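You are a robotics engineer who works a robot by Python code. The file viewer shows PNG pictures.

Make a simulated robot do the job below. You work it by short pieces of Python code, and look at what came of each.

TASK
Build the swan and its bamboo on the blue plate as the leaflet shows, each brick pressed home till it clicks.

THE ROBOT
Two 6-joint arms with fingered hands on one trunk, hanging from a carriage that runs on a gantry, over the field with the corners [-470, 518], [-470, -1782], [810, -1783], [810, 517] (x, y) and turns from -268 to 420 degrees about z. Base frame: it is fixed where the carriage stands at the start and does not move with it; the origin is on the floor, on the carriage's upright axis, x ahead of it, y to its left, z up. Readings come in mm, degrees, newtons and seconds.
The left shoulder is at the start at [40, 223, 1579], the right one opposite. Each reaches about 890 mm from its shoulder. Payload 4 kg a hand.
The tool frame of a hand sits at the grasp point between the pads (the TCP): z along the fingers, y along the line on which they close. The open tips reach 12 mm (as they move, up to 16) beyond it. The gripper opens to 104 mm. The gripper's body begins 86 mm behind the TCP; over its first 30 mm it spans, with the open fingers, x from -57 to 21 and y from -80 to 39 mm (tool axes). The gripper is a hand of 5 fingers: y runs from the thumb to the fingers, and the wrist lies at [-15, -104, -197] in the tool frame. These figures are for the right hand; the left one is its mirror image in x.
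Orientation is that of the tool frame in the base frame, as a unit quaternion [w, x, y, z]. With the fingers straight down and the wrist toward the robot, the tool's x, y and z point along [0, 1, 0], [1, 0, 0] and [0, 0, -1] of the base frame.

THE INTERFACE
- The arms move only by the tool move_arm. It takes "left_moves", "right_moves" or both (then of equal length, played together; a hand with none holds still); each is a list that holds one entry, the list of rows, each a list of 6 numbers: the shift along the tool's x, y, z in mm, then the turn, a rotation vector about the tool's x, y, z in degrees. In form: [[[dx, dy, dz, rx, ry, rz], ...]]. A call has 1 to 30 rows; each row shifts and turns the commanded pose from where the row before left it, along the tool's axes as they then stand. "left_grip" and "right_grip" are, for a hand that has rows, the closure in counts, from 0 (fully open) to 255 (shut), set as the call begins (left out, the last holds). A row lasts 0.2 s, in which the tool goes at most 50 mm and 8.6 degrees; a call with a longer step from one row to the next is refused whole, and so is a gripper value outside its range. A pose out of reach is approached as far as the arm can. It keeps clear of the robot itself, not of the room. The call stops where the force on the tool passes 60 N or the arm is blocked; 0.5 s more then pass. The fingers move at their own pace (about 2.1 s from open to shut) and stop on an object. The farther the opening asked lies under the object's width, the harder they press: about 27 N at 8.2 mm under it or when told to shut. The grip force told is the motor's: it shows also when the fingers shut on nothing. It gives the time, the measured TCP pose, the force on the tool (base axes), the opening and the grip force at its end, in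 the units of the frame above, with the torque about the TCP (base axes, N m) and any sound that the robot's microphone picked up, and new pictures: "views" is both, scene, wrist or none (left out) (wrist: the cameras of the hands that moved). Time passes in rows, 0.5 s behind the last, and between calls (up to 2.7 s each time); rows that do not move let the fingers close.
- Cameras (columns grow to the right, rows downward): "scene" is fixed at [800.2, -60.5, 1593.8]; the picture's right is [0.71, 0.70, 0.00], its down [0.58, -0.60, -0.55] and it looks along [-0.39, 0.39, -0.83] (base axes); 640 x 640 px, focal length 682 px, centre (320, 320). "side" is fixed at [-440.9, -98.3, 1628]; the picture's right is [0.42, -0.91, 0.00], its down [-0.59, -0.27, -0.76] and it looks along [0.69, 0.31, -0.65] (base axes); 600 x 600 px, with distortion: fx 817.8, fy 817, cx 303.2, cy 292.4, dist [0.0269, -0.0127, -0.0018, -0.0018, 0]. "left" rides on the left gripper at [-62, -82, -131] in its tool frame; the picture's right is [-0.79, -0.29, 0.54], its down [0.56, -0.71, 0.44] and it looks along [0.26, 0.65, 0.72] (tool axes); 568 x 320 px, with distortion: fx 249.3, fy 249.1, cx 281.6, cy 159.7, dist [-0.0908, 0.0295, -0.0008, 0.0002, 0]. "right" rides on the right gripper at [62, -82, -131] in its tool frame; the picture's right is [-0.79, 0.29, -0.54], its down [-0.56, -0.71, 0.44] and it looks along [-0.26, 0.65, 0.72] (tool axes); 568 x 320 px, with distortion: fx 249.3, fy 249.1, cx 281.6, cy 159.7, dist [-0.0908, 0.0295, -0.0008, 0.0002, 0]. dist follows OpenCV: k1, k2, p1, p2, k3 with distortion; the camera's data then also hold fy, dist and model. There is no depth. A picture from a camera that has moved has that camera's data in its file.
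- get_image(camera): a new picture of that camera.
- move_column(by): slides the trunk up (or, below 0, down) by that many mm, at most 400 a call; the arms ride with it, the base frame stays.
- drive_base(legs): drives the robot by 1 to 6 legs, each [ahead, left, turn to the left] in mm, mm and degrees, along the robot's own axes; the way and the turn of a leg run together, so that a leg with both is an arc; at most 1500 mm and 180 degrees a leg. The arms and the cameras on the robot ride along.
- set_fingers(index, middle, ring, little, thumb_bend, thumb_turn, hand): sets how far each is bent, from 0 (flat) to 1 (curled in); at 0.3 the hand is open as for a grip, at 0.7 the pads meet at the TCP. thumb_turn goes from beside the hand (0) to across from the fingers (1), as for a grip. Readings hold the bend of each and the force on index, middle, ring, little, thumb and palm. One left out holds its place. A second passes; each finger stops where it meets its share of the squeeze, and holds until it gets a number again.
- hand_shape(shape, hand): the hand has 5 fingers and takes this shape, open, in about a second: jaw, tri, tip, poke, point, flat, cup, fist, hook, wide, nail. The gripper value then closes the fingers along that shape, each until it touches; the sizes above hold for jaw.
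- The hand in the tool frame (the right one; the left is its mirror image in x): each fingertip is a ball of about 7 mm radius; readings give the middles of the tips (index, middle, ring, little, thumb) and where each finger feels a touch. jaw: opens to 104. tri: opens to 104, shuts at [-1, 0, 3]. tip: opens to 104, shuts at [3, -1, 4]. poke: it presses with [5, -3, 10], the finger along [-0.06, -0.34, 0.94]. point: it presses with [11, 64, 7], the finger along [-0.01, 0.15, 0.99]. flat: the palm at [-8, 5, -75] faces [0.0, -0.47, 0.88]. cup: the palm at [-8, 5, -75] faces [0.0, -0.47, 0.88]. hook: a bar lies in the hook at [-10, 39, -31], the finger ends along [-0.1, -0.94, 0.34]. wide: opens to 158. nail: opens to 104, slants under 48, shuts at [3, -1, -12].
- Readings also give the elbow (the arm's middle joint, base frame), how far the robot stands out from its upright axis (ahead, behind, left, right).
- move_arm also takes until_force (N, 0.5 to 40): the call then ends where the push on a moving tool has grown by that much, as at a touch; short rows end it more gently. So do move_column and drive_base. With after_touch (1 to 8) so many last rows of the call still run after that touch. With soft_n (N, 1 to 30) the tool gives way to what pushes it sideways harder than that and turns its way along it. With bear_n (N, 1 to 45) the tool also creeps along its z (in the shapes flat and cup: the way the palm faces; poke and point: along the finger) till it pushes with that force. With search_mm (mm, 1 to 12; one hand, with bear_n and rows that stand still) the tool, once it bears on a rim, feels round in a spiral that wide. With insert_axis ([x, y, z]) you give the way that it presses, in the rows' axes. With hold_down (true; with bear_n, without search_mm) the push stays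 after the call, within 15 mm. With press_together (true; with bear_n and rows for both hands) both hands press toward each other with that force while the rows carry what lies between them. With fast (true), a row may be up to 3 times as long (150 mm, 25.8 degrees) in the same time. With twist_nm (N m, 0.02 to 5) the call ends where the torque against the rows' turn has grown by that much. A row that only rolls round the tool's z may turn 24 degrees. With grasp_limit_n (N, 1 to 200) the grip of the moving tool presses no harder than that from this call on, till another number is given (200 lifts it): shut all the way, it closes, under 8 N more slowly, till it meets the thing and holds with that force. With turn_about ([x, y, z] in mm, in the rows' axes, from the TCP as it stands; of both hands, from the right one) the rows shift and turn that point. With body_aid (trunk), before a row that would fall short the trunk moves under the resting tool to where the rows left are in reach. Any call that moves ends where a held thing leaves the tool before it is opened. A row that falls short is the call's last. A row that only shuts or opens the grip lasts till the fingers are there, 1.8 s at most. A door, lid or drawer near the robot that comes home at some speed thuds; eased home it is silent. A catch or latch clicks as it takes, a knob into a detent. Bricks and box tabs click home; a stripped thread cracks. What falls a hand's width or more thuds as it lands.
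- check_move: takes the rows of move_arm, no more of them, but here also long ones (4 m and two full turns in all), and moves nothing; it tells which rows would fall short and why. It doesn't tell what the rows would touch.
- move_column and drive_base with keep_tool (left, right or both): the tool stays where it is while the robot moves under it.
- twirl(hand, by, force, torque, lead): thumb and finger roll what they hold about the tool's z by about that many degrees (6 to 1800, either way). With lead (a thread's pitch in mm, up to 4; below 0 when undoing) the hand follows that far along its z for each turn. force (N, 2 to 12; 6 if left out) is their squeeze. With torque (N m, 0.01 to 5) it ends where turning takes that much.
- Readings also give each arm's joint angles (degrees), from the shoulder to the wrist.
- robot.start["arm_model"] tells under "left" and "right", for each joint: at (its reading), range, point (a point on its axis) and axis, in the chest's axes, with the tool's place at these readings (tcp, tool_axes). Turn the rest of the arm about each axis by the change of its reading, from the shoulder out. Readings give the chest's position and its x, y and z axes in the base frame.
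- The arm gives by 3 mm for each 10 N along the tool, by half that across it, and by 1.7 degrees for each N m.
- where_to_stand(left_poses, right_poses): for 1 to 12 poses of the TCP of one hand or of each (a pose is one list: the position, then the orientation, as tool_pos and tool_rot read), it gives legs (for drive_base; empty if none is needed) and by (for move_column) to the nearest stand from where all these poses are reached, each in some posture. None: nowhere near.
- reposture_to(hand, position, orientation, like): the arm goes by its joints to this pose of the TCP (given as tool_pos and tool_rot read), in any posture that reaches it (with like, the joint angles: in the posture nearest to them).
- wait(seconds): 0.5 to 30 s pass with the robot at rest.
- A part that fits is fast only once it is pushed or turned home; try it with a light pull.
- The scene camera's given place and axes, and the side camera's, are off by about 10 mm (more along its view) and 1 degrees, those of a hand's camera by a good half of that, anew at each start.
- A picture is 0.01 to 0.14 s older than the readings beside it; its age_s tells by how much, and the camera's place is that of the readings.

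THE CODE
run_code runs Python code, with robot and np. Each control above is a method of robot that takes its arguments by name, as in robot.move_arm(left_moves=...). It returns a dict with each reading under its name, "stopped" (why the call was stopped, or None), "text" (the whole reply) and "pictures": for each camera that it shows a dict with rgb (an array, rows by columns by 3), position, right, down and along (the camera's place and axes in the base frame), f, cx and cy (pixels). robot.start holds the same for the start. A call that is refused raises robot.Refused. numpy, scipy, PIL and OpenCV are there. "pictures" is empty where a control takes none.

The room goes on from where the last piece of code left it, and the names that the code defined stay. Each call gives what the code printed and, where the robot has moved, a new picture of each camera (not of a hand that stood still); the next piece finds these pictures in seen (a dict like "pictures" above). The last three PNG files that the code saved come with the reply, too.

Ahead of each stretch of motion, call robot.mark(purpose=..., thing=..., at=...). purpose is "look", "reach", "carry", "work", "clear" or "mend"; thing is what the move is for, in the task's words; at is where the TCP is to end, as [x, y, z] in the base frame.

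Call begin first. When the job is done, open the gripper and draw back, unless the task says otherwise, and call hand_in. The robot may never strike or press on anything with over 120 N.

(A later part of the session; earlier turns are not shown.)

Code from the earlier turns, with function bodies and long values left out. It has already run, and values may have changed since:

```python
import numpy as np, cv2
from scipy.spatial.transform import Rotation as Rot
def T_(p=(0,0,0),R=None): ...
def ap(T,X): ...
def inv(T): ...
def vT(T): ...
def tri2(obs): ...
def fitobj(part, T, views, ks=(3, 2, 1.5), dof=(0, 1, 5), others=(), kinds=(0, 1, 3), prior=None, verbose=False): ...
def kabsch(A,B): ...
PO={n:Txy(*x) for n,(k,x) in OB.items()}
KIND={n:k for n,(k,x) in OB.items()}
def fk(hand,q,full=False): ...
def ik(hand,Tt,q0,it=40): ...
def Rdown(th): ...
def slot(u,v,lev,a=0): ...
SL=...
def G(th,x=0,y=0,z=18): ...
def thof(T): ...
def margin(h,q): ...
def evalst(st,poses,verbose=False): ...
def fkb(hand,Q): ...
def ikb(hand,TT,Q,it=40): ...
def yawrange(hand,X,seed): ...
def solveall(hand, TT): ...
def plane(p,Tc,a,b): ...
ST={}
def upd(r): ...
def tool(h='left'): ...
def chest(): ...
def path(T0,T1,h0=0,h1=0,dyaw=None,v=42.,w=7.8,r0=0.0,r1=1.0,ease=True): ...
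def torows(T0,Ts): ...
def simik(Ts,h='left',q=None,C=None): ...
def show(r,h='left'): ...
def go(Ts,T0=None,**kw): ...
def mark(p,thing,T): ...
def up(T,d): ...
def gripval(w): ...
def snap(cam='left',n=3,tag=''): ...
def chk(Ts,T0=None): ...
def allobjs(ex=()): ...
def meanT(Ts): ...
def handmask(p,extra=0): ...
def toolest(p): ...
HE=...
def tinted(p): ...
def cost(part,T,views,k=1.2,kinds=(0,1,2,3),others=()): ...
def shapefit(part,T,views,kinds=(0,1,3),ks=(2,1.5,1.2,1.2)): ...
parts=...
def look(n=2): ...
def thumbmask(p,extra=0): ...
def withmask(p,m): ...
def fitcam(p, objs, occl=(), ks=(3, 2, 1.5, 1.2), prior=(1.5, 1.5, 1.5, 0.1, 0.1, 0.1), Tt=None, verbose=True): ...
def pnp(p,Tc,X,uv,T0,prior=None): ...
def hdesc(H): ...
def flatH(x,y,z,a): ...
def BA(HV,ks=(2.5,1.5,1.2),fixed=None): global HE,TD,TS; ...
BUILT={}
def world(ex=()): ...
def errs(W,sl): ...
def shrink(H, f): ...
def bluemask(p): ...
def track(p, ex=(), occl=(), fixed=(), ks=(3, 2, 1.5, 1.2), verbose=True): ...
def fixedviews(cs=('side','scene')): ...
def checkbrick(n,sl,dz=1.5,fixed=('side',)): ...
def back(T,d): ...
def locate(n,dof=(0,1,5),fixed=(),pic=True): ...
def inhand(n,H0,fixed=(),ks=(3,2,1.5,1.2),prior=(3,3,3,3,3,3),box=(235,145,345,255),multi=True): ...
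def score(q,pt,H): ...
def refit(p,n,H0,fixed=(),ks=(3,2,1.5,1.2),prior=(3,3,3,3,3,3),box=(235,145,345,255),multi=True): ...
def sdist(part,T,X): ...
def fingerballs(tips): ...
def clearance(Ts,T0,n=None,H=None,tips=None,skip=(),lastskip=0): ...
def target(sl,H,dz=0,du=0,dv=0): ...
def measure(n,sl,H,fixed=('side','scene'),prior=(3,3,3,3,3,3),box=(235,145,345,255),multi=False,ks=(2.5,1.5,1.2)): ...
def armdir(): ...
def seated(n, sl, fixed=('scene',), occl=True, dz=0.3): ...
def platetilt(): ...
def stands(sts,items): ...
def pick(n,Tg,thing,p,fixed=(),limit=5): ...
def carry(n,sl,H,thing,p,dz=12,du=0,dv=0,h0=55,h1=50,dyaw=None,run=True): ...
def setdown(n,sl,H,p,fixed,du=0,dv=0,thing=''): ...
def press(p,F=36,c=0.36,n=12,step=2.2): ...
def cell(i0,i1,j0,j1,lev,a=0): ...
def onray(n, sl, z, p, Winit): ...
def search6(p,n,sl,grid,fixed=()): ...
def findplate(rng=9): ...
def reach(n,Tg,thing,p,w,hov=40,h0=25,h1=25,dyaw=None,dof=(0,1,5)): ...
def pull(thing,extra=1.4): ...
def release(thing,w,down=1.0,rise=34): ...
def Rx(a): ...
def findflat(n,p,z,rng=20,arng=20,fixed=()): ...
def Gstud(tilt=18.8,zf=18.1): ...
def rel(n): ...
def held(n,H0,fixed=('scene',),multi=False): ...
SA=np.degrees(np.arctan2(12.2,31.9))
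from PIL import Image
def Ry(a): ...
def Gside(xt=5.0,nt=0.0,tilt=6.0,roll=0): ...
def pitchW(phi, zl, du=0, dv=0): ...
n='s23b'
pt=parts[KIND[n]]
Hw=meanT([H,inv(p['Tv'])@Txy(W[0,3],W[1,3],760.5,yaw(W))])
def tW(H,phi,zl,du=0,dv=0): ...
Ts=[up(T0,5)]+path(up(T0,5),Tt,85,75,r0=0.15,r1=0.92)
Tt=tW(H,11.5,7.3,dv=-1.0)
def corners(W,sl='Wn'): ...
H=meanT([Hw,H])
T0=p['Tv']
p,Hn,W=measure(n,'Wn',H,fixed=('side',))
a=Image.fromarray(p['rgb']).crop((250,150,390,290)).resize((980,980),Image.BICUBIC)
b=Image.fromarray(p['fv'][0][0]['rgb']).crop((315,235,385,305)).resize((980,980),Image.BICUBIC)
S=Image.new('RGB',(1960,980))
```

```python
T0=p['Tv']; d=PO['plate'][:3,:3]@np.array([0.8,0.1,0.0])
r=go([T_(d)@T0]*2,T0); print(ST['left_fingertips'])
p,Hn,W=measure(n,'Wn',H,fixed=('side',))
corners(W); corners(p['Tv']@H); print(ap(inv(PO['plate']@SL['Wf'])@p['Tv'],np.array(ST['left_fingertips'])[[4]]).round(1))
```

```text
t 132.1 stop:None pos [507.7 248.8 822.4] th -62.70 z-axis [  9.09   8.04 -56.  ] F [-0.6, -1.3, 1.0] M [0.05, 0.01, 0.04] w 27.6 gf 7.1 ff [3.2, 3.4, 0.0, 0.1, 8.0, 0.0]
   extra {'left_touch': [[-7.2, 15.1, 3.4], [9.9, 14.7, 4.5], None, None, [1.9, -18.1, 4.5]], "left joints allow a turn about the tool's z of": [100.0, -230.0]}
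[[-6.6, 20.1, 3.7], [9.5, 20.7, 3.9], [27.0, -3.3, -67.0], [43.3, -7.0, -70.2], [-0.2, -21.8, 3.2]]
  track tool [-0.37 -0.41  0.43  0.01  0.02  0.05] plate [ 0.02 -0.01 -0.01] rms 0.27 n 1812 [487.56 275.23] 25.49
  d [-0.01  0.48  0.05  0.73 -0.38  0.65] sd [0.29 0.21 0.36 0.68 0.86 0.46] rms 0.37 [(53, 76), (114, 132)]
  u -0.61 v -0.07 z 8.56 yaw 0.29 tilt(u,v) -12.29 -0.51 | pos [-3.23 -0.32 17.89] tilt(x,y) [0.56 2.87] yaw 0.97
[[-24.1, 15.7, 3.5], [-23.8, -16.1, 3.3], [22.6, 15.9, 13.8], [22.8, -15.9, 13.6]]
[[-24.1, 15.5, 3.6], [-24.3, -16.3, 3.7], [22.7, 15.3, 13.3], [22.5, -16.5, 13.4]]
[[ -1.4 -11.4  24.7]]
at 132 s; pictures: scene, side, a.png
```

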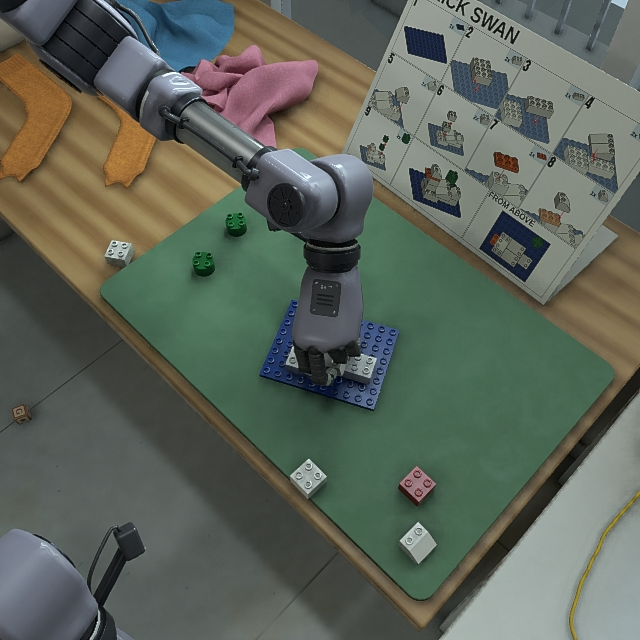

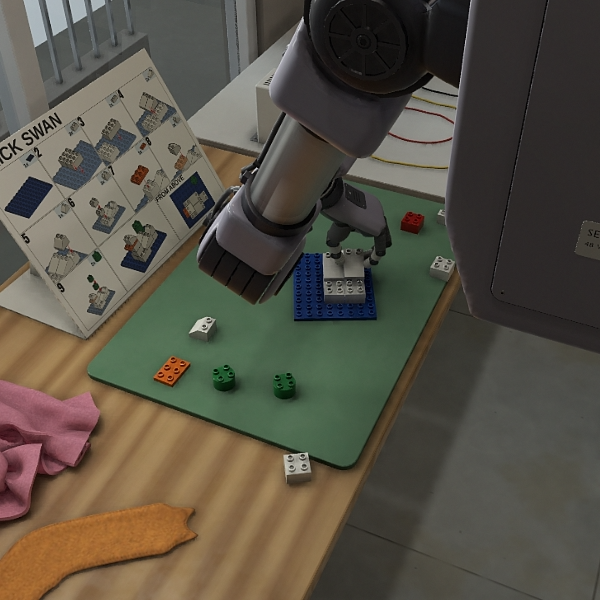

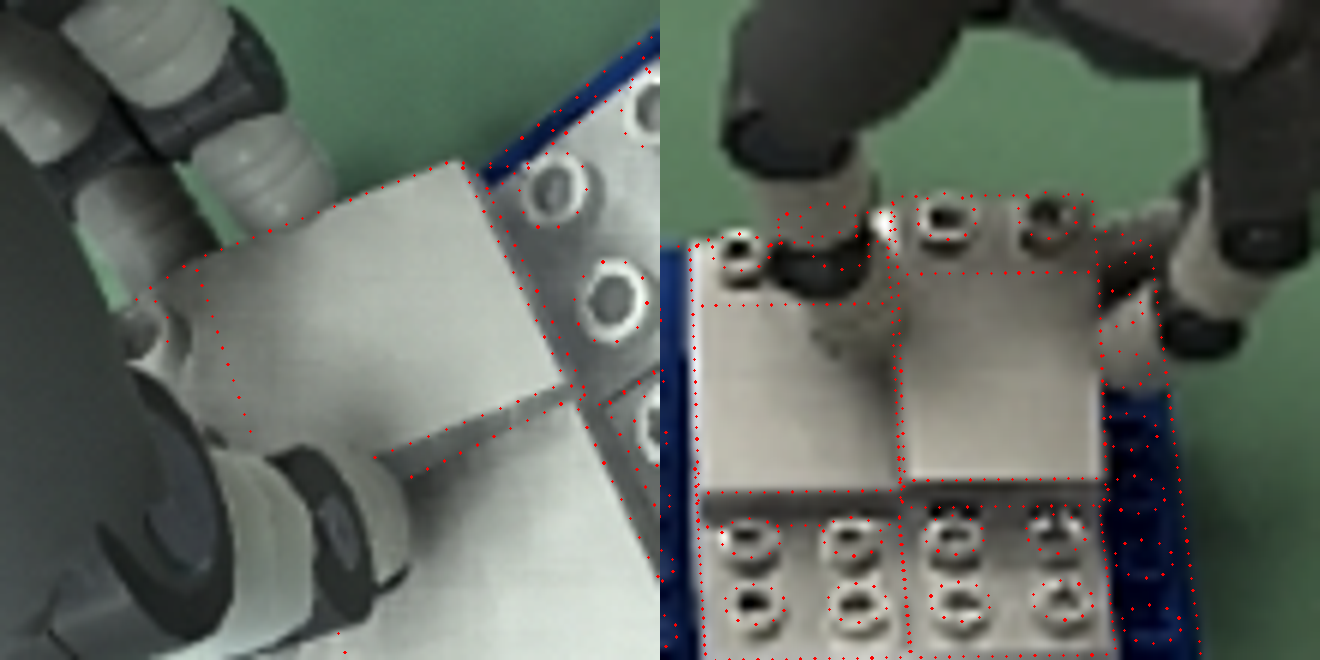

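```python
T0=tool(); mark('carry','second wing (white slope brick)',T0)
r=go([T0,T0,up(T0,1.0)],T0,left_grip=gripval(37)); print(ST['left_fingertips'])
p,W=seated(n,'Wn',fixed=('side',),dz=3.4); corners(W)
```

```text
t 134.0 stop:None pos [507.9 249.9 823.6] th -62.70 z-axis [  9.09   8.04 -56.  ] F [0.5, -0.4, -0.1] M [0.0, 0.04, -0.03] w 36.8 gf 0.0 ff [0.0, 0.1, 0.0, 0.1, 0.0, 0.0]
   extra {"left joints allow a turn about the tool's z of": [100.0, -230.0]}
[[-7.9, 25.4, 3.8], [9.4, 25.0, 4.6], [26.4, -6.2, -63.1], [42.4, -7.6, -67.6], [-0.1, -28.1, 3.0]]
  track tool [ 0.65 -0.96 -0.31  0.08 -0.01 -0.  ] plate [-0.02  0.03  0.06] rms 0.26 n 1820 [487.54 275.26] 25.55
  d [ 0.04  0.35  1.08  1.82 -0.06  0.47] sd [0.3  0.21 0.39 0.68 0.85 0.43] rms 0.36 [(66, 82), (107, 120)]
  u 0.18 v 0.30 z 4.48 yaw 0.46 tilt(u,v) -0.83 -1.62 | pos [-3.73 -0.26 22.7 ] tilt(x,y) [-10.81   1.44] yaw 1.45
[[-23.8, 16.0, 4.6], [-23.6, -15.8, 3.7], [23.9, 16.4, 5.3], [24.2, -15.4, 4.4]]
at 134 s; pictures: scene, left, side, a.png
```

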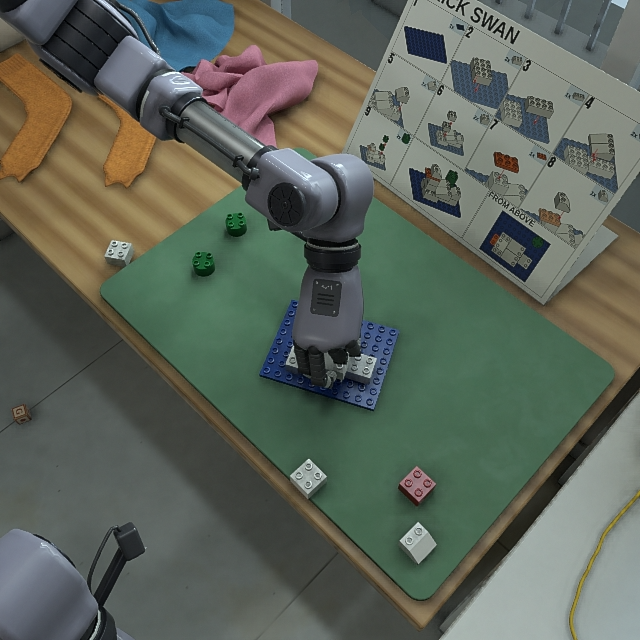

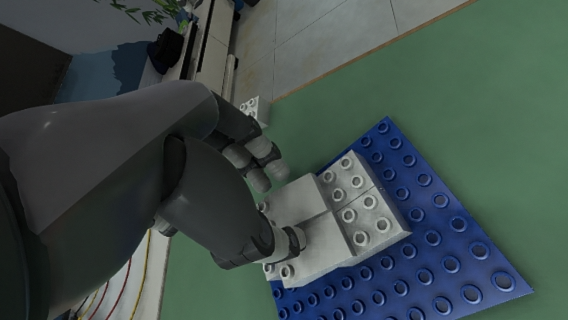

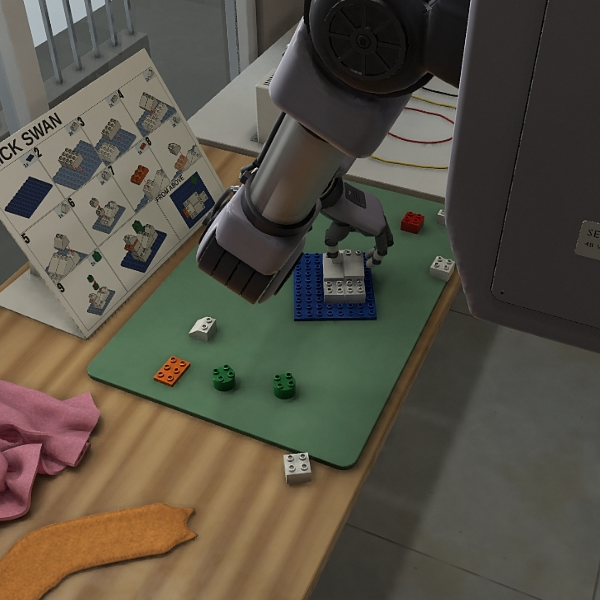

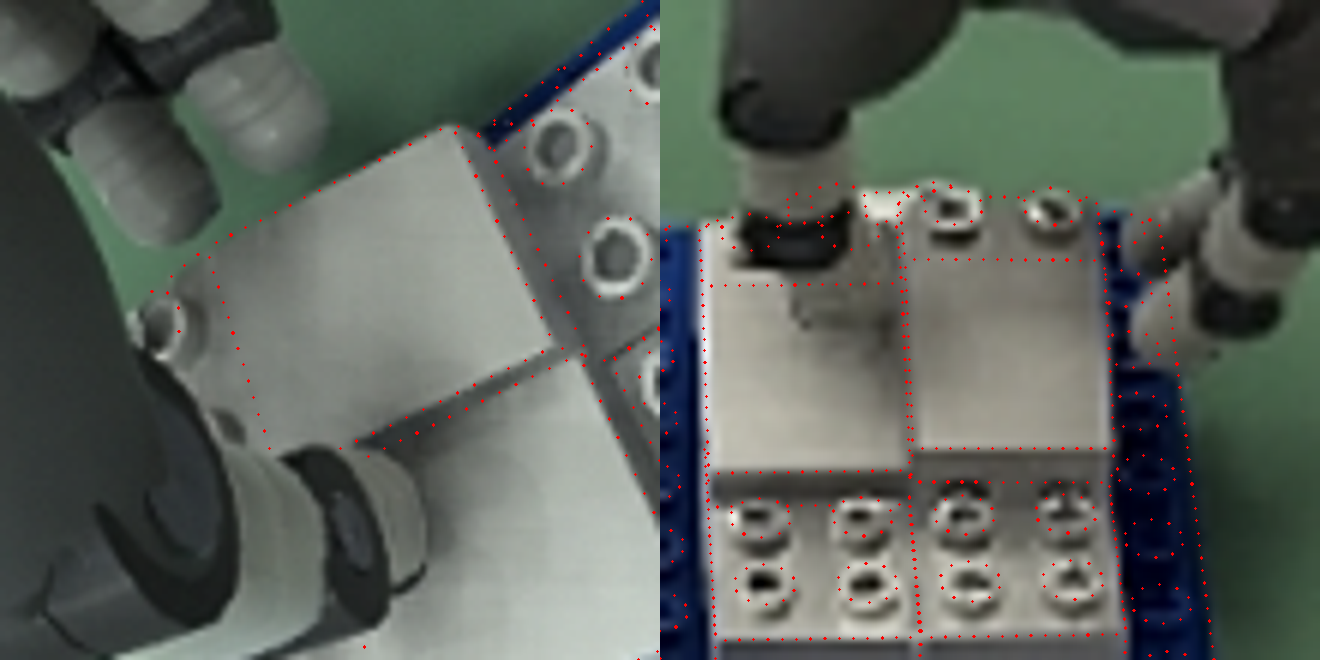

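```python
# compare with the seated first wing in the same pictures
q=withmask(p,thumbmask(p)); fv=fixedviews(); vs=[(q,p['Tv']@HE),fv[0]]
Wf_=fitobj(pt,PO['plate']@SL['Wf'],vs,ks=(2.5,1.5,1.2),dof=range(6),prior=(3,3,3,3,3,3),others=[(pt,W)]); print('Wf',errs(Wf_,'Wf'))
def Gtop(x,y,zs,ang,tips,thl=-90):
    # tool pose (brick frame) that stands the three nail tips on a plane through (x,y,zs), sloping by ang about y
    C=np.array(tips,float)+np.array([[0,3.3,8.6],[0,3.3,8.6],[0,-3.3,8.6]])
    nrm=np.cross(C[1]-C[0],C[2]-C[0]); nrm/=np.linalg.norm(nrm); nrm*=np.sign(nrm[2])
    ax=np.cross(nrm,[0,0,1]); Rl=Rot.from_rotvec(ax/np.linalg.norm(ax)*np.arccos(nrm[2])).as_matrix()
    Rg=Ry(-ang)@Rdown(thl)@Rl; c=(C[0]+C[1])*0.28+C[2]*0.44
    return T_(np.array([x,y,zs])-Rg@c,Rg)
hs=lambda x:7+12.2*(x+23.9)/31.9
tips0=[[-6,7.4,4.2],[10.3,7.0,3.9],[0,-8.5,2.8]]
Tp=PO['plate']@T_((0,0,3.4))@SL['Wn']@Gtop(-5.5,2.5,hs(-5.5),SA,tips0)
T0=p['Tv']; Th=up(Tp,6)
Ts=[up(T0,5),up(T0,11)]+path(up(T0,11),Th,2,3,v=4,w=3)
print(np.array([np.r_[T[:3,3],thof(T)] for T in [T0]+Ts]).round(1)); chk(Ts,T0)
Wd=PO['plate']@T_((0,0,3.4))@SL['Wn']
for k,T in enumerate(Ts):
    f=min(1,(k+0.5)*0.2/0.65); tp=np.array(ST['left_fingertips'])[[0,1,4]]*(1-f)+np.array(tips0)*f
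    print(k,(sdist(pt,Wd,ap(T,tp))-7).round(1),(sdist(pt,PO['plate']@SL['Wf'],ap(T,tp))-7).round(1))
```

```text
Wf u -0.02 v -0.06 z 0.50 yaw -0.34 tilt(u,v) -0.08 0.37
[[508.4 248.4 823.5 -62.5]
 [508.4 248.4 828.5 -62.5]
 [508.4 248.4 834.5 -62.5]
 [507.1 248.5 835.1 -62.8]
 [504.1 248.5 834.7 -63.6]
 [501.1 248.6 833.7 -64.4]
 [498.1 248.7 832.  -65.3]
 [497.2 248.7 830.4 -65.6]]
  rows 7 every row is in reach
  ik: end [ -3.  31.  85.  69. -55. -89.] err 0.0 step 3 margin 50 q6min 55
0 [1.5 2.4 4.5] [33.4 33.2  7.1]
1 [7.  3.4 9.2] [29.7 30.2 11.4]
2 [8.2 3.2 9.7] [24.4 25.7 12.9]
3 [8.8 4.5 9.8] [19.6 21.7 13. ]
4 [8.8 5.7 9.6] [18.  20.6 12.7]
5 [8.2 7.  8.6] [16.1 19.  11.8]
6 [7.  7.  7.4] [15.  17.8 10.6]
at 134 s; pictures: scene, side
```

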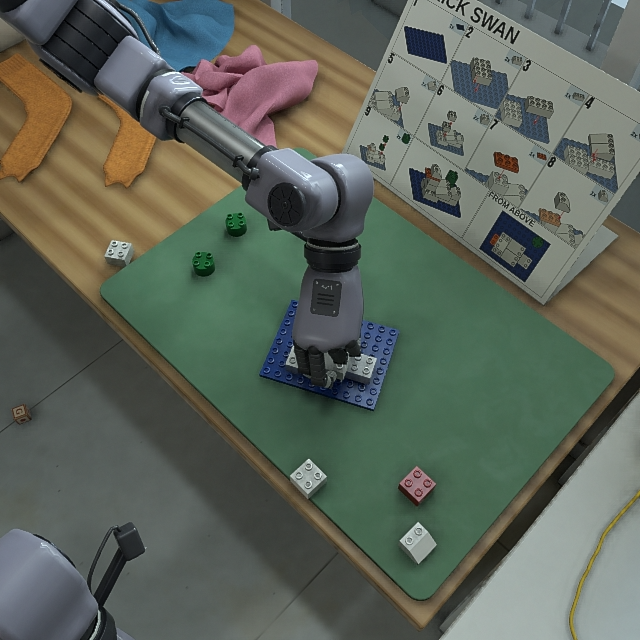

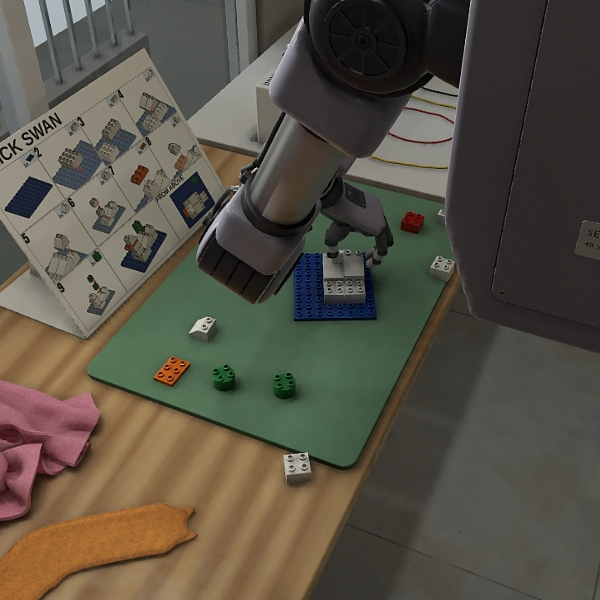

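```python
mark('work','second wing (white slope brick)',up(Tp,-3.4))
go([up(T0,6),up(T0,13)],T0)
T1=up(T0,13); go(path(T1,Th,1,3,v=4,w=3),T1,left_grip=250,grasp_limit_n=200); print(ST['left_fingertips'])
p,W=seated(n,'Wn',fixed=('side',),dz=3.8); corners(W)
tips=np.array(ST['left_fingertips'])[[0,1,4]]
print(ap(inv(Wd)@p['Tv'],tips).round(1))
```

```text
t 134.9 stop:None pos [508.6 249.2 837.3] th -62.60 z-axis [  9.1    7.94 -56.01] F [-0.8, 1.2, -0.1] M [-0.04, -0.01, -0.05] w 37.4 gf 0.1 ff [0.1, 0.0, 0.0, 0.1, 0.1, 0.0]
   extra {"left joints allow a turn about the tool's z of": [100.0, -230.0]}
t 136.4 stop:None pos [498.1 249.8 832.4] th -65.64 z-axis [ 19.1    5.6  -53.73] F [0.2, -0.3, 0.2] M [0.05, -0.01, 0.05] w 5.2 gf 3.5 ff [0.0, 0.0, 0.1, 0.0, 0.1, 0.0]
   extra {"left joints allow a turn about the tool's z of": [100.0, -60.0]}
[[-6.0, 8.4, 3.8], [9.9, 9.5, 4.3], [25.6, -6.6, -55.8], [42.2, -9.8, -61.4], [0.0, -12.6, 2.8]]
  track tool [ 0.34 -0.35 -0.37 -0.02  0.04  0.08] plate [ 0.03 -0.02 -0.05] rms 0.25 n 1848 [487.57 275.24] 25.50
  d [ 0.    0.    0.41  0.67 -0.32 -0.51] sd [0.4  0.25 0.44 0.92 0.95 0.53] rms 0.36 [(47, 65), (106, 120)]
  u 0.00 v 0.00 z 4.21 yaw -0.51 tilt(u,v) -0.58 -0.46 | pos [-2.05  1.66 32.59] tilt(x,y) [-19.16  -3.45] yaw -0.65
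[[-23.8, 16.1, 4.1], [-24.0, -15.7, 3.8], [24.0, 15.7, 4.6], [23.8, -16.1, 4.3]]
[[-13.7  -5.2  26.8]
 [  1.3  -6.3  31.8]
 [ -8.   15.9  28.7]]
at 136 s; pictures: scene, left, side, a.png
```

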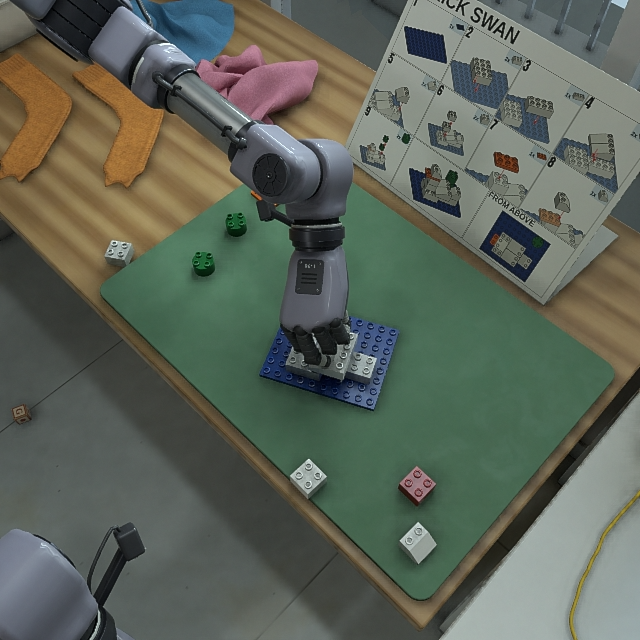

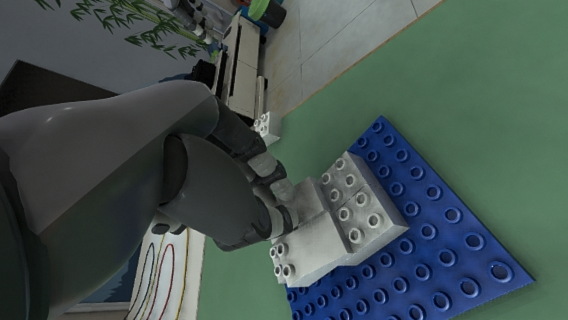

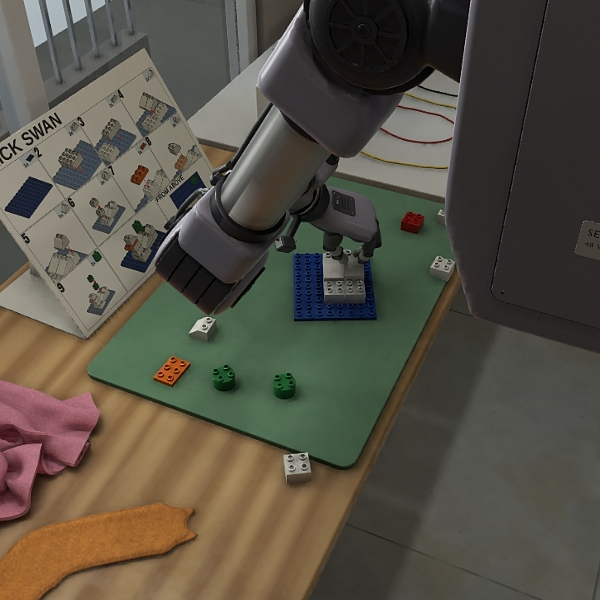

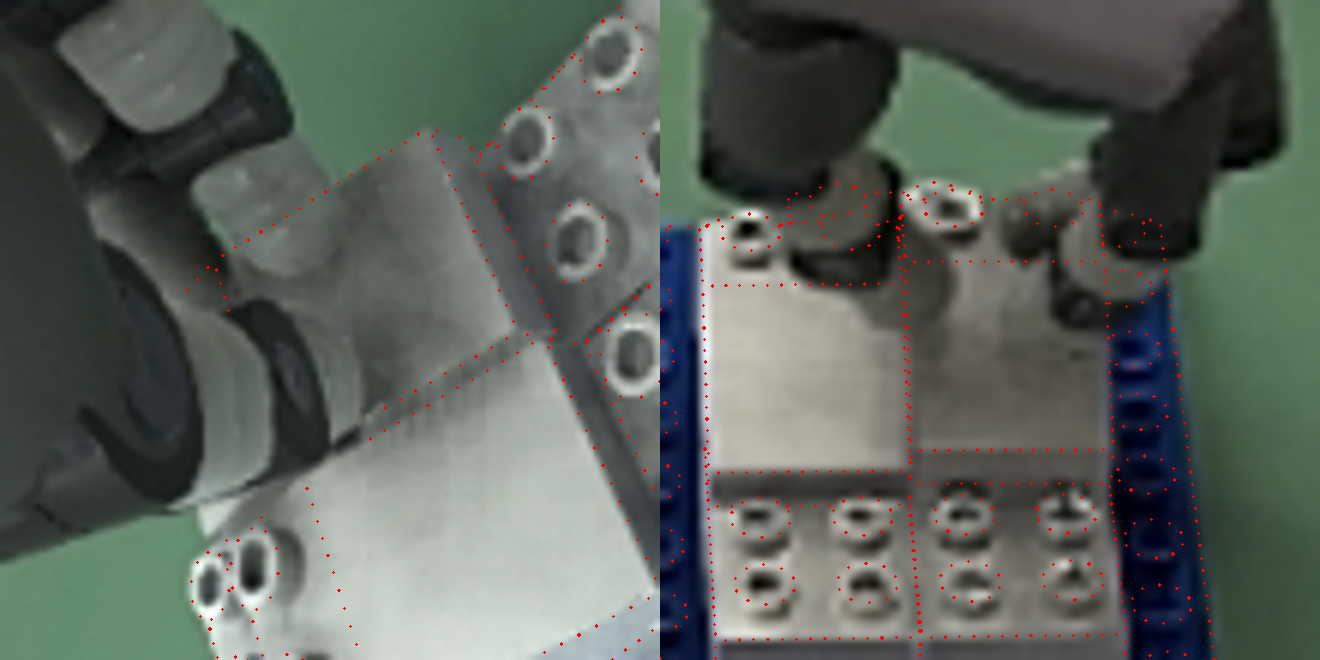

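```python
Tp=PO['plate']@T_((0,0,3.5))@SL['Wn']@Gtop(-5.0,1.0,hs(-5.0),SA,tips0)
T0=p['Tv']; print((Tp[:3,3]-T0[:3,3]).round(1))
r=go([up(Tp,z) for z in (5,3.3,2,1,0,-1,-2,-3,-4)],T0,until_force=6); print(ST['left_fingertips'])
p,W=seated(n,'Wn',fixed=('side',),dz=3.8); corners(W)
tips=np.array(ST['left_fingertips'])[[0,1,4]]
Wd=PO['plate']@T_((0,0,3.4))@SL['Wn']
print(ap(inv(Wd)@p['Tv'],tips).round(1)); print([None if t is None else ap(inv(Wd)@p['Tv'],np.array(t)).round(1) for t in ST['left_touch']])
```

```text
[-0.4 -1.4 -6.7]
t 138.8 stop:stopped in row 9 (left hand): the force on the tool changed by as much as was asked; the commanded pose now lies on the row's line, as far along as the tool got pos [495.9 249.4 823.6] th -65.64 z-axis [ 19.1    5.6  -53.73] F [-0.8, -0.1, 1.0] M [0.01, 0.02, 0.01] w 0.2 gf 0.1 ff [0.0, 0.0, 0.0, 0.1, 1.4, 0.0]
   extra {'left_touch': [None, None, None, None, [1.5, -11.7, 12.3]], "left joints allow a turn about the tool's z of": [100.0, -60.0], 'stopped in row 9 (left hand)': "the force on the tool changed by as much as was asked; the commanded pose now lies on the row's line, as far along as the tool got"}
[[-6.0, 8.8, 3.3], [10.0, 8.0, 4.1], [25.6, -6.6, -55.8], [42.2, -9.8, -61.4], [0.5, -8.5, 3.8]]
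  track tool [-0.67 -0.6   0.18 -0.02  0.02  0.03] plate [-0.    0.    0.04] rms 0.25 n 1793 [487.57 275.24] 25.54
  d [ 0.11  0.06 -0.44  0.17 -1.01  0.4 ] sd [0.53 0.27 0.41 0.9  0.87 0.7 ] rms 0.38 [(36, 54), (98, 120)]
  u 0.13 v 0.00 z 3.36 yaw 0.40 tilt(u,v) -0.98 0.28 | pos [ 3.37  2.86 26.97] tilt(x,y) [-18.69  -2.64] yaw -1.56
[[-23.9, 15.7, 2.9], [-23.7, -16.1, 3.0], [23.9, 16.1, 3.7], [24.1, -15.7, 3.9]]
[[-16.9  -4.6  19.3]
 [ -1.6  -3.9  24. ]
 [-10.3  12.6  20.1]]
[None, None, None, None, array([-6.4, 15.3, 12.4])]
at 139 s; pictures: scene, left, side, a.png
```

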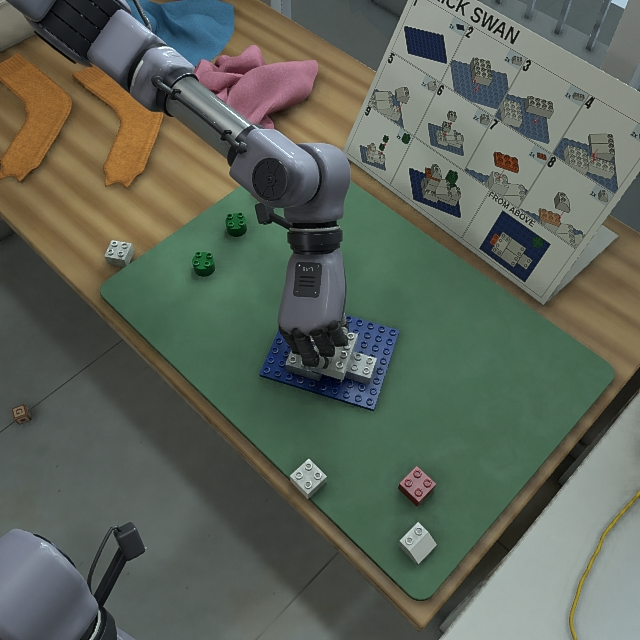

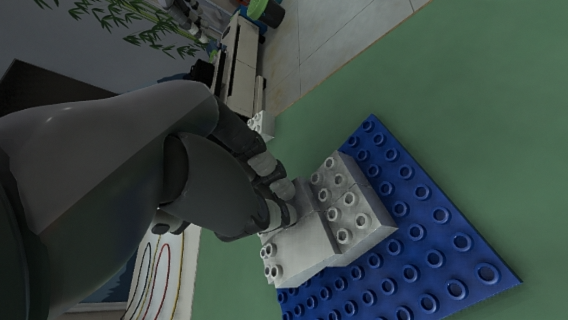

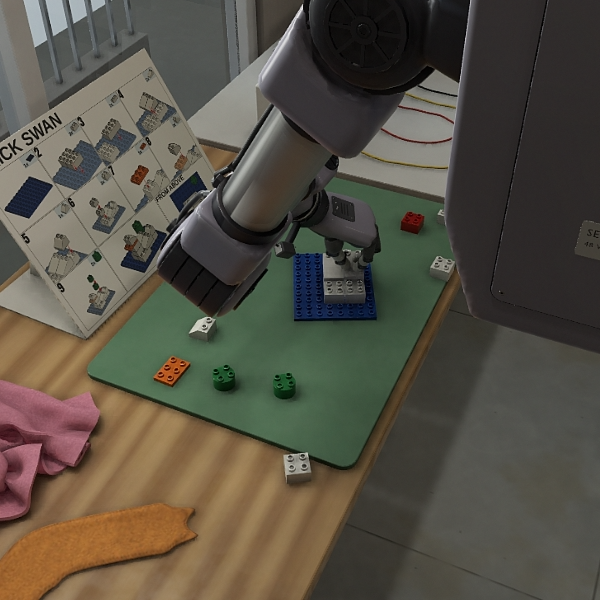

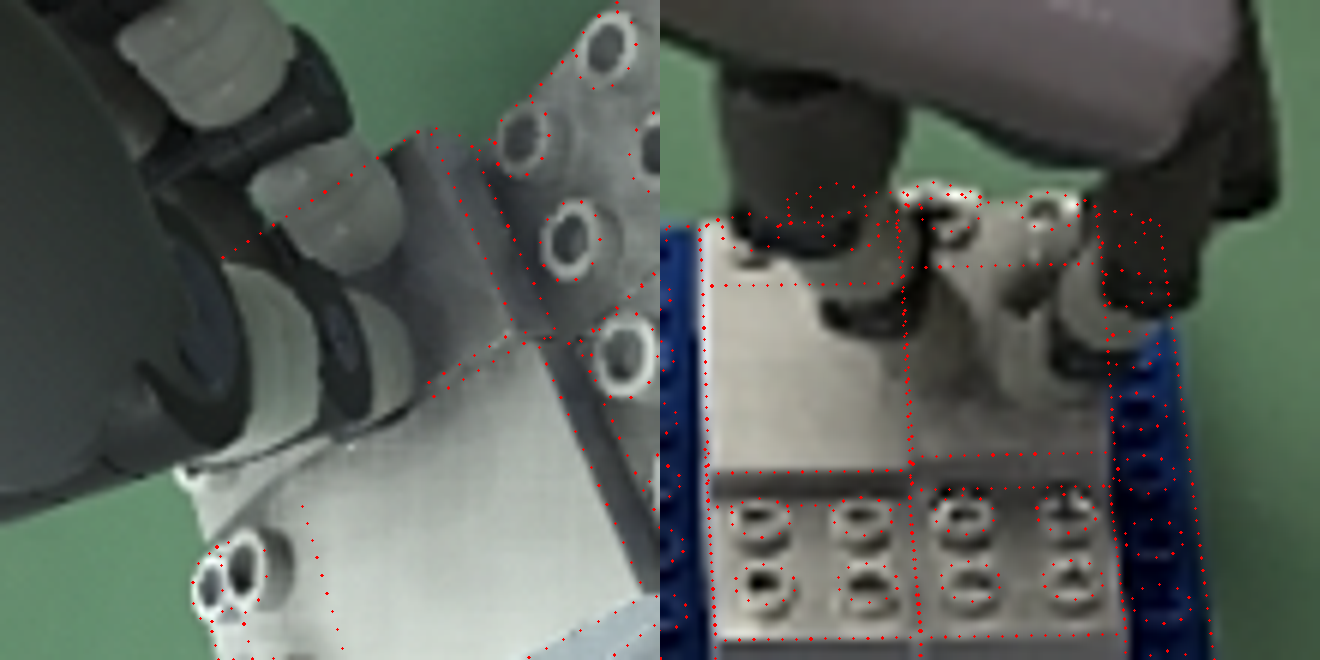

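```python
tips=np.array(ST['left_fingertips'])[[0,1,4]]
Tp=PO['plate']@T_((0,0,3.2))@SL['Wn']@Gtop(-3.5,1.0,hs(-3.5),SA,tips)
T0=p['Tv']; print(vT(inv(T0)@Tp).round(1))
r=go([up(Tp,1.5),up(Tp,1.0)]+[up(Tp,z) for z in (0,-1,-2,-3,-4,-5,-6)],T0,until_force=9); print(ST['left_fingertips'])
p,W=seated(n,'Wn',fixed=('side',),dz=3.4); corners(W)
tips=np.array(ST['left_fingertips'])[[0,1,4]]
print(ap(inv(Wd)@p['Tv'],tips).round(1)); print([None if t is None else ap(inv(Wd)@p['Tv'],np.array(t)).round(1) for t in ST.get('left_touch',[])])
```

```text
[ 2.8  2.1 -0.3  3.5  3.7  0. ]
t 140.9 stop:stopped in row 8 (left hand): the force on the tool changed by as much as was asked; the commanded pose now lies on the row's line, as far along as the tool got pos [499.6 247.2 824.2] th -64.51 z-axis [ 20.66   9.85 -52.53] F [0.6, 0.4, -0.2] M [-0.03, 0.0, 0.01] w 1.9 gf 6.5 ff [0.0, 0.1, 0.1, 0.0, 0.1, 0.0]
   extra {"left joints allow a turn about the tool's z of": [100.0, -50.0], 'stopped in row 8 (left hand)': "the force on the tool changed by as much as was asked; the commanded pose now lies on the row's line, as far along as the tool got"}
[[-6.9, 5.0, 3.3], [10.5, 4.7, 2.8], [26.4, -7.1, -59.2], [41.7, -10.3, -65.7], [-0.5, -3.5, 2.4]]
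  track tool [-1.04 -0.07 -0.2  -0.    0.02  0.01] plate [ 0.01 -0.01  0.01] rms 0.25 n 1797 [487.58 275.23] 25.56
  d [-0.24  0.27 -0.17  0.73  0.36  0.26] sd [0.5  0.23 0.37 0.57 0.64 0.48] rms 0.39 [(63, 74), (83, 118)]
  u -0.10 v 0.35 z 3.23 yaw 0.26 tilt(u,v) 0.02 -0.81 | pos [-2.05  0.58 26.13] tilt(x,y) [-22.81  -0.76] yaw -0.26
[[-24.1, 16.1, 3.5], [-23.9, -15.7, 3.0], [23.7, 16.4, 3.5], [23.9, -15.4, 3.0]]
[[-13.6  -4.1  18.8]
 [  2.1  -3.8  26.2]
 [ -8.1   4.4  22.2]]
[None, None, None, None, array([-2.3, 12.6, 13.9])]
at 141 s; pictures: scene, left, side, a.png
```

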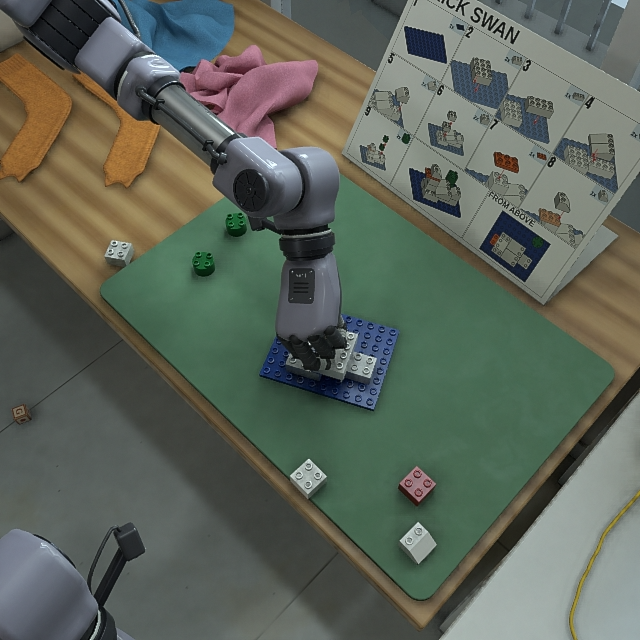

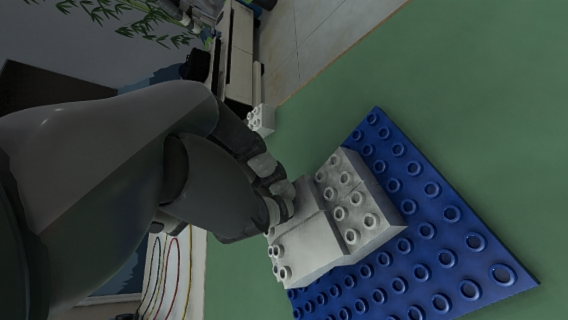

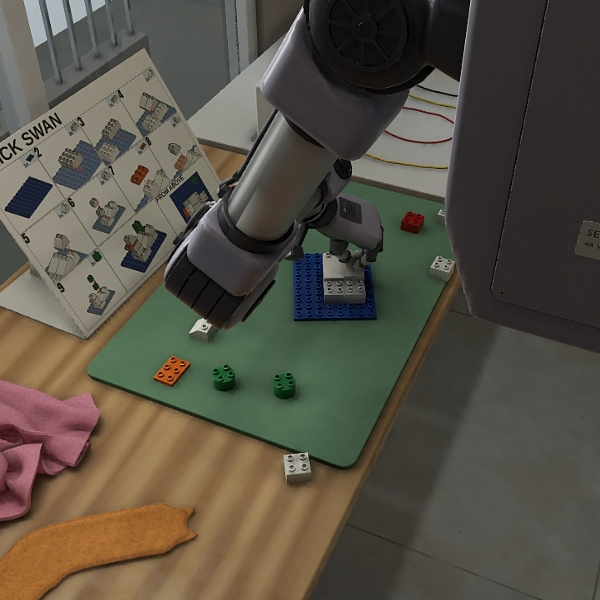

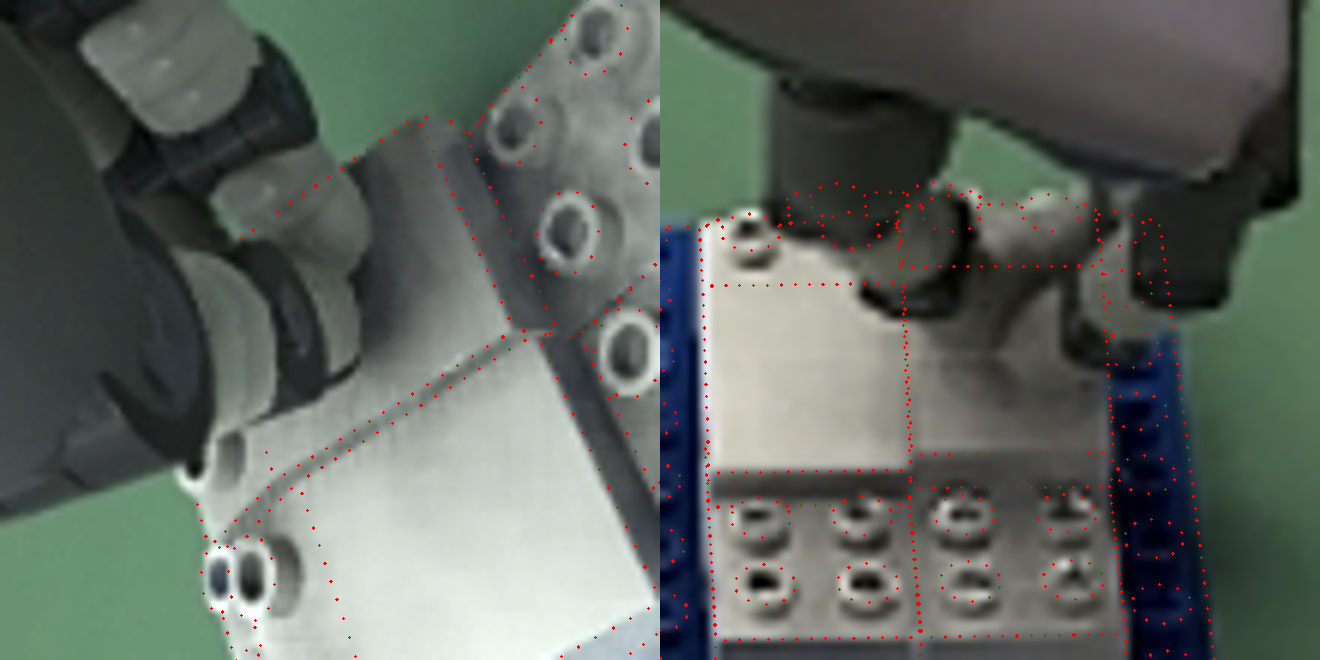

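```python
T0=p['Tv']; d=armdir(); sh=PO['plate'][:3,:3]@np.array([0.3,2.2,0])
Ts=[T_(sh+[0,0,0.3])@T0]+[T_(sh-d*0.36*2.0*k+[0,0,-2.0*k])@T0 for k in range(1,14)]
r=go(Ts,T0,until_force=32); print(ST['left_fingertips']); print(r['text'][-400:] if 'heard' in r['text'] else 'nothing heard', r.get('heard'))
p,W=seated(n,'Wn',fixed=('side',),dz=1.5); corners(W)
tips=np.array(ST['left_fingertips'])[[0,1,4]]
Wd=PO['plate']@SL['Wn']
print(ap(inv(Wd)@p['Tv'],tips).round(1)); print([None if t is None else ap(inv(Wd)@p['Tv'],np.array(t)).round(1) for t in r.get('left_touch',[])])
```

```text
t 143.6 stop:stopped in row 11 (left hand): the force on the tool changed by as much as was asked; the commanded pose now lies on the row's line, as far along as the tool got pos [497.3 244.7 821.4] th -64.38 z-axis [ 20.62   9.97 -52.52] F [-2.4, -0.6, 4.4] M [-0.06, 0.04, 0.0] w 2.5 gf 0.1 ff [4.0, 0.0, 0.0, 0.0, 1.0, 0.0]
   extra {'left_touch': [[-9.9, 9.1, 11.8], None, None, None, [-5.2, -12.0, 12.0]], "left joints allow a turn about the tool's z of": [100.0, -50.0], 'heard': 'click', 'stopped in row 11 (left hand)': "the force on the tool changed by as much as was asked; the commanded pose now lies on the row's line, as far along as the tool got"}
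[[-6.2, 7.5, 3.4], [10.2, 7.4, 4.1], [25.3, -7.1, -56.3], [41.7, -10.6, -62.0], [-1.2, -9.6, 3.0]]
down, up): [-584.0, 216.0]
robot x, y, heading: [43.8, -151.9, -0.4]
stands out: [698.0, 94.0, 517.0, 292.0]
chest position: [47.2, -148.9, 1410.8]
chest axes: [[1.0, -0.0038, -0.0002], [0.0038, 1.0, 0.0], [0.0002, 0.0, 1.0]]
heard: click
stopped in row 11 (left hand): the force on the tool changed by as much as was asked; the commanded pose now lies on the row's line, as far along as the tool got click
  track tool [ 0.06  0.06 -1.    0.    0.02 -0.  ] plate [0.06 0.05 0.03] rms 0.25 n 1732 [487.64 275.28] 25.59
  d [-0.26  0.16 -0.91 -0.71 -0.73 -0.81] sd [0.5  0.29 0.39 0.8  0.74 0.64] rms 0.39 [(43, 56), (90, 107)]
  u -0.16 v 0.26 z 0.59 yaw -0.80 tilt(u,v) -0.34 0.96 | pos [ 1.27  0.11 26.43] tilt(x,y) [-22.52   1.09] yaw 0.92
[[-23.8, 16.5, 0.2], [-24.3, -15.3, 0.7], [24.0, 15.8, 0.5], [23.5, -16.0, 1.0]]
[[-16.2  -7.2  18.7]
 [ -0.9  -7.1  24.6]
 [-11.8   9.9  21.1]]
[array([-16.2,  -8.8,   9.5]), None, None, None, array([-11.9,  12.3,  11.3])]
at 144 s; pictures: scene, left, side, a.png
```

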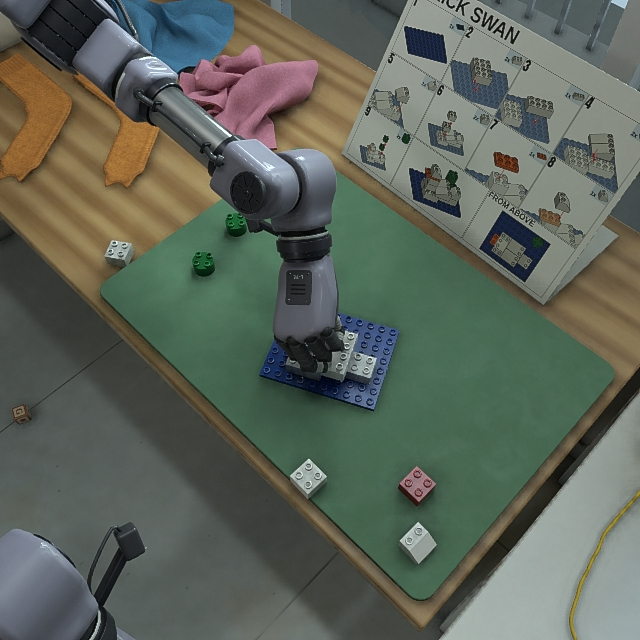

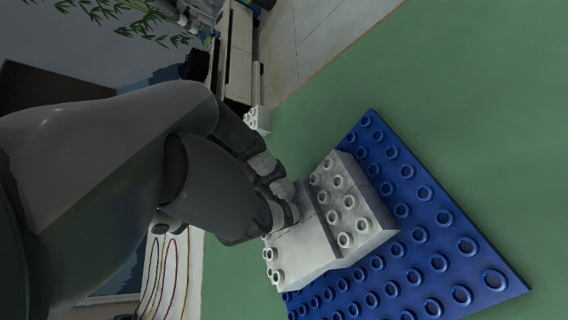

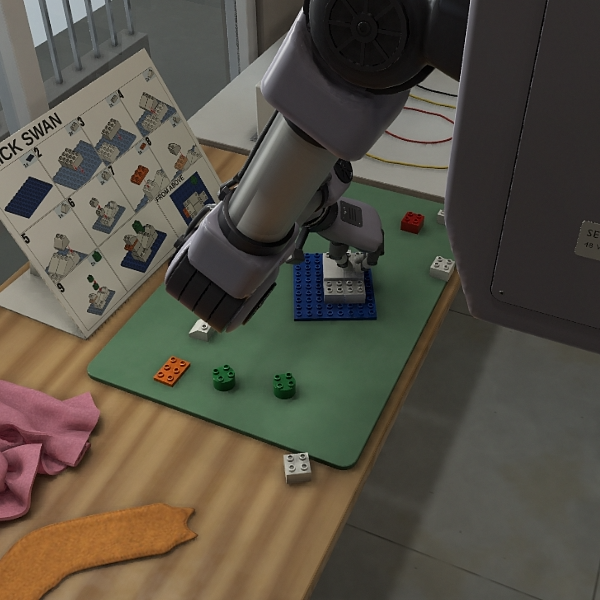

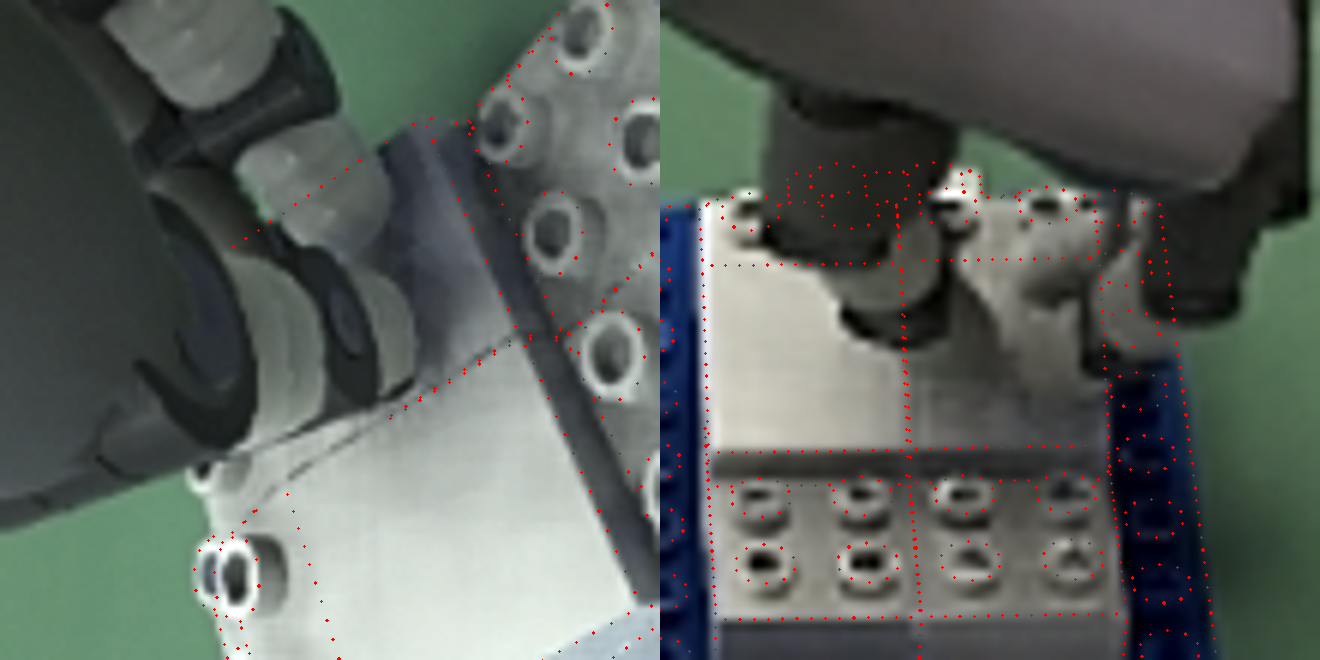

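```python
BUILT['Wn']='s23b'; n='s22b'; pt=parts[KIND[n]]; print(pt.planes.round(2),pt.studs)
GT=G(90,5.0,0,15.0)@T_((0.5,0.7,0)); print(ap(GT,np.array([[-7,20.7,4],[10,20.7,4],[0,-22,3]])).round(1))
Tg=PO[n]@GT; T0=p['Tv']
Ts=path(T0,back(Tg,36),45,25); print(np.array([np.r_[T[:3,3],thof(T)] for T in Ts]).round(1)); chk(Ts,T0); q=simik(Ts+[Tg])
Tt=target('T',inv(GT),12,du=5); Tc_=path(Tg,Tt,55,70,r0=.08,r1=.92); simik(Tc_+[target('T',inv(GT),-10)],q=q); clearance(Tc_,Tg,n,inv(GT),tips=[[-7,21,4],[10,21,4],0,0,[0,-22,3]])
clearance([target('T',inv(GT),0)],target('T',inv(GT),10),n,inv(GT),tips=[[-7,21,4],[10,21,4],0,0,[0,-22,3]])
```

```text
[[ 0.    0.   -1.   -0.  ]
 [ 1.    0.   -0.   15.9 ]
 [ 0.    0.    1.   19.2 ]
 [-0.61  0.    0.79 15.23]
 [-1.    0.   -0.   15.9 ]
 [ 0.    1.    0.   15.9 ]
 [ 0.   -1.    0.   15.9 ]] [[ 8.  -8.  19.2]
 [ 8.   8.  19.2]]
[[ 11.5  21.4  11. ]
 [ -5.5  21.4  11. ]
 [  4.5 -21.3  12. ]]
[[490.2 251.7 834.  -61.6]
 [471.1 268.4 842.4 -54.6]
 [452.1 285.  845.9 -47.6]
 [433.  301.7 847.3 -40.6]
 [413.9 318.4 847.5 -33.7]
 [394.8 335.1 846.6 -26.7]
 [375.7 351.7 844.8 -19.7]
 [356.7 368.4 842.  -12.7]
 [337.6 385.1 837.8  -5.7]
 [318.5 401.8 830.8   1.3]
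 [309.7 409.5 821.5   4.5]]
  rows 11 every row is in reach
  ik: end [-40.  49.  91.  36. -14.  17.] err 0.0 step 11 margin 26 q6min 14
  ik: end [-33.  44.  84.  47. -16.  -1.] err 0.0 step 18 margin 26 q6min 14
  ik: end [ 35.   5.  25. -30. -78. 124.] err 0.0 step 22 margin 23 q6min 16
  clearance (fingers, load): {'b24': (14.3, 7.5), 's23a': (9.1, 3.6), 's23b': (19.0, 3.6)}
  clearance (fingers, load): {'b24': (4.3, 0.0), 's23a': (3.1, 0.2), 's23b': (13.2, 0.2)}
at 144 s; pictures: scene, side
```

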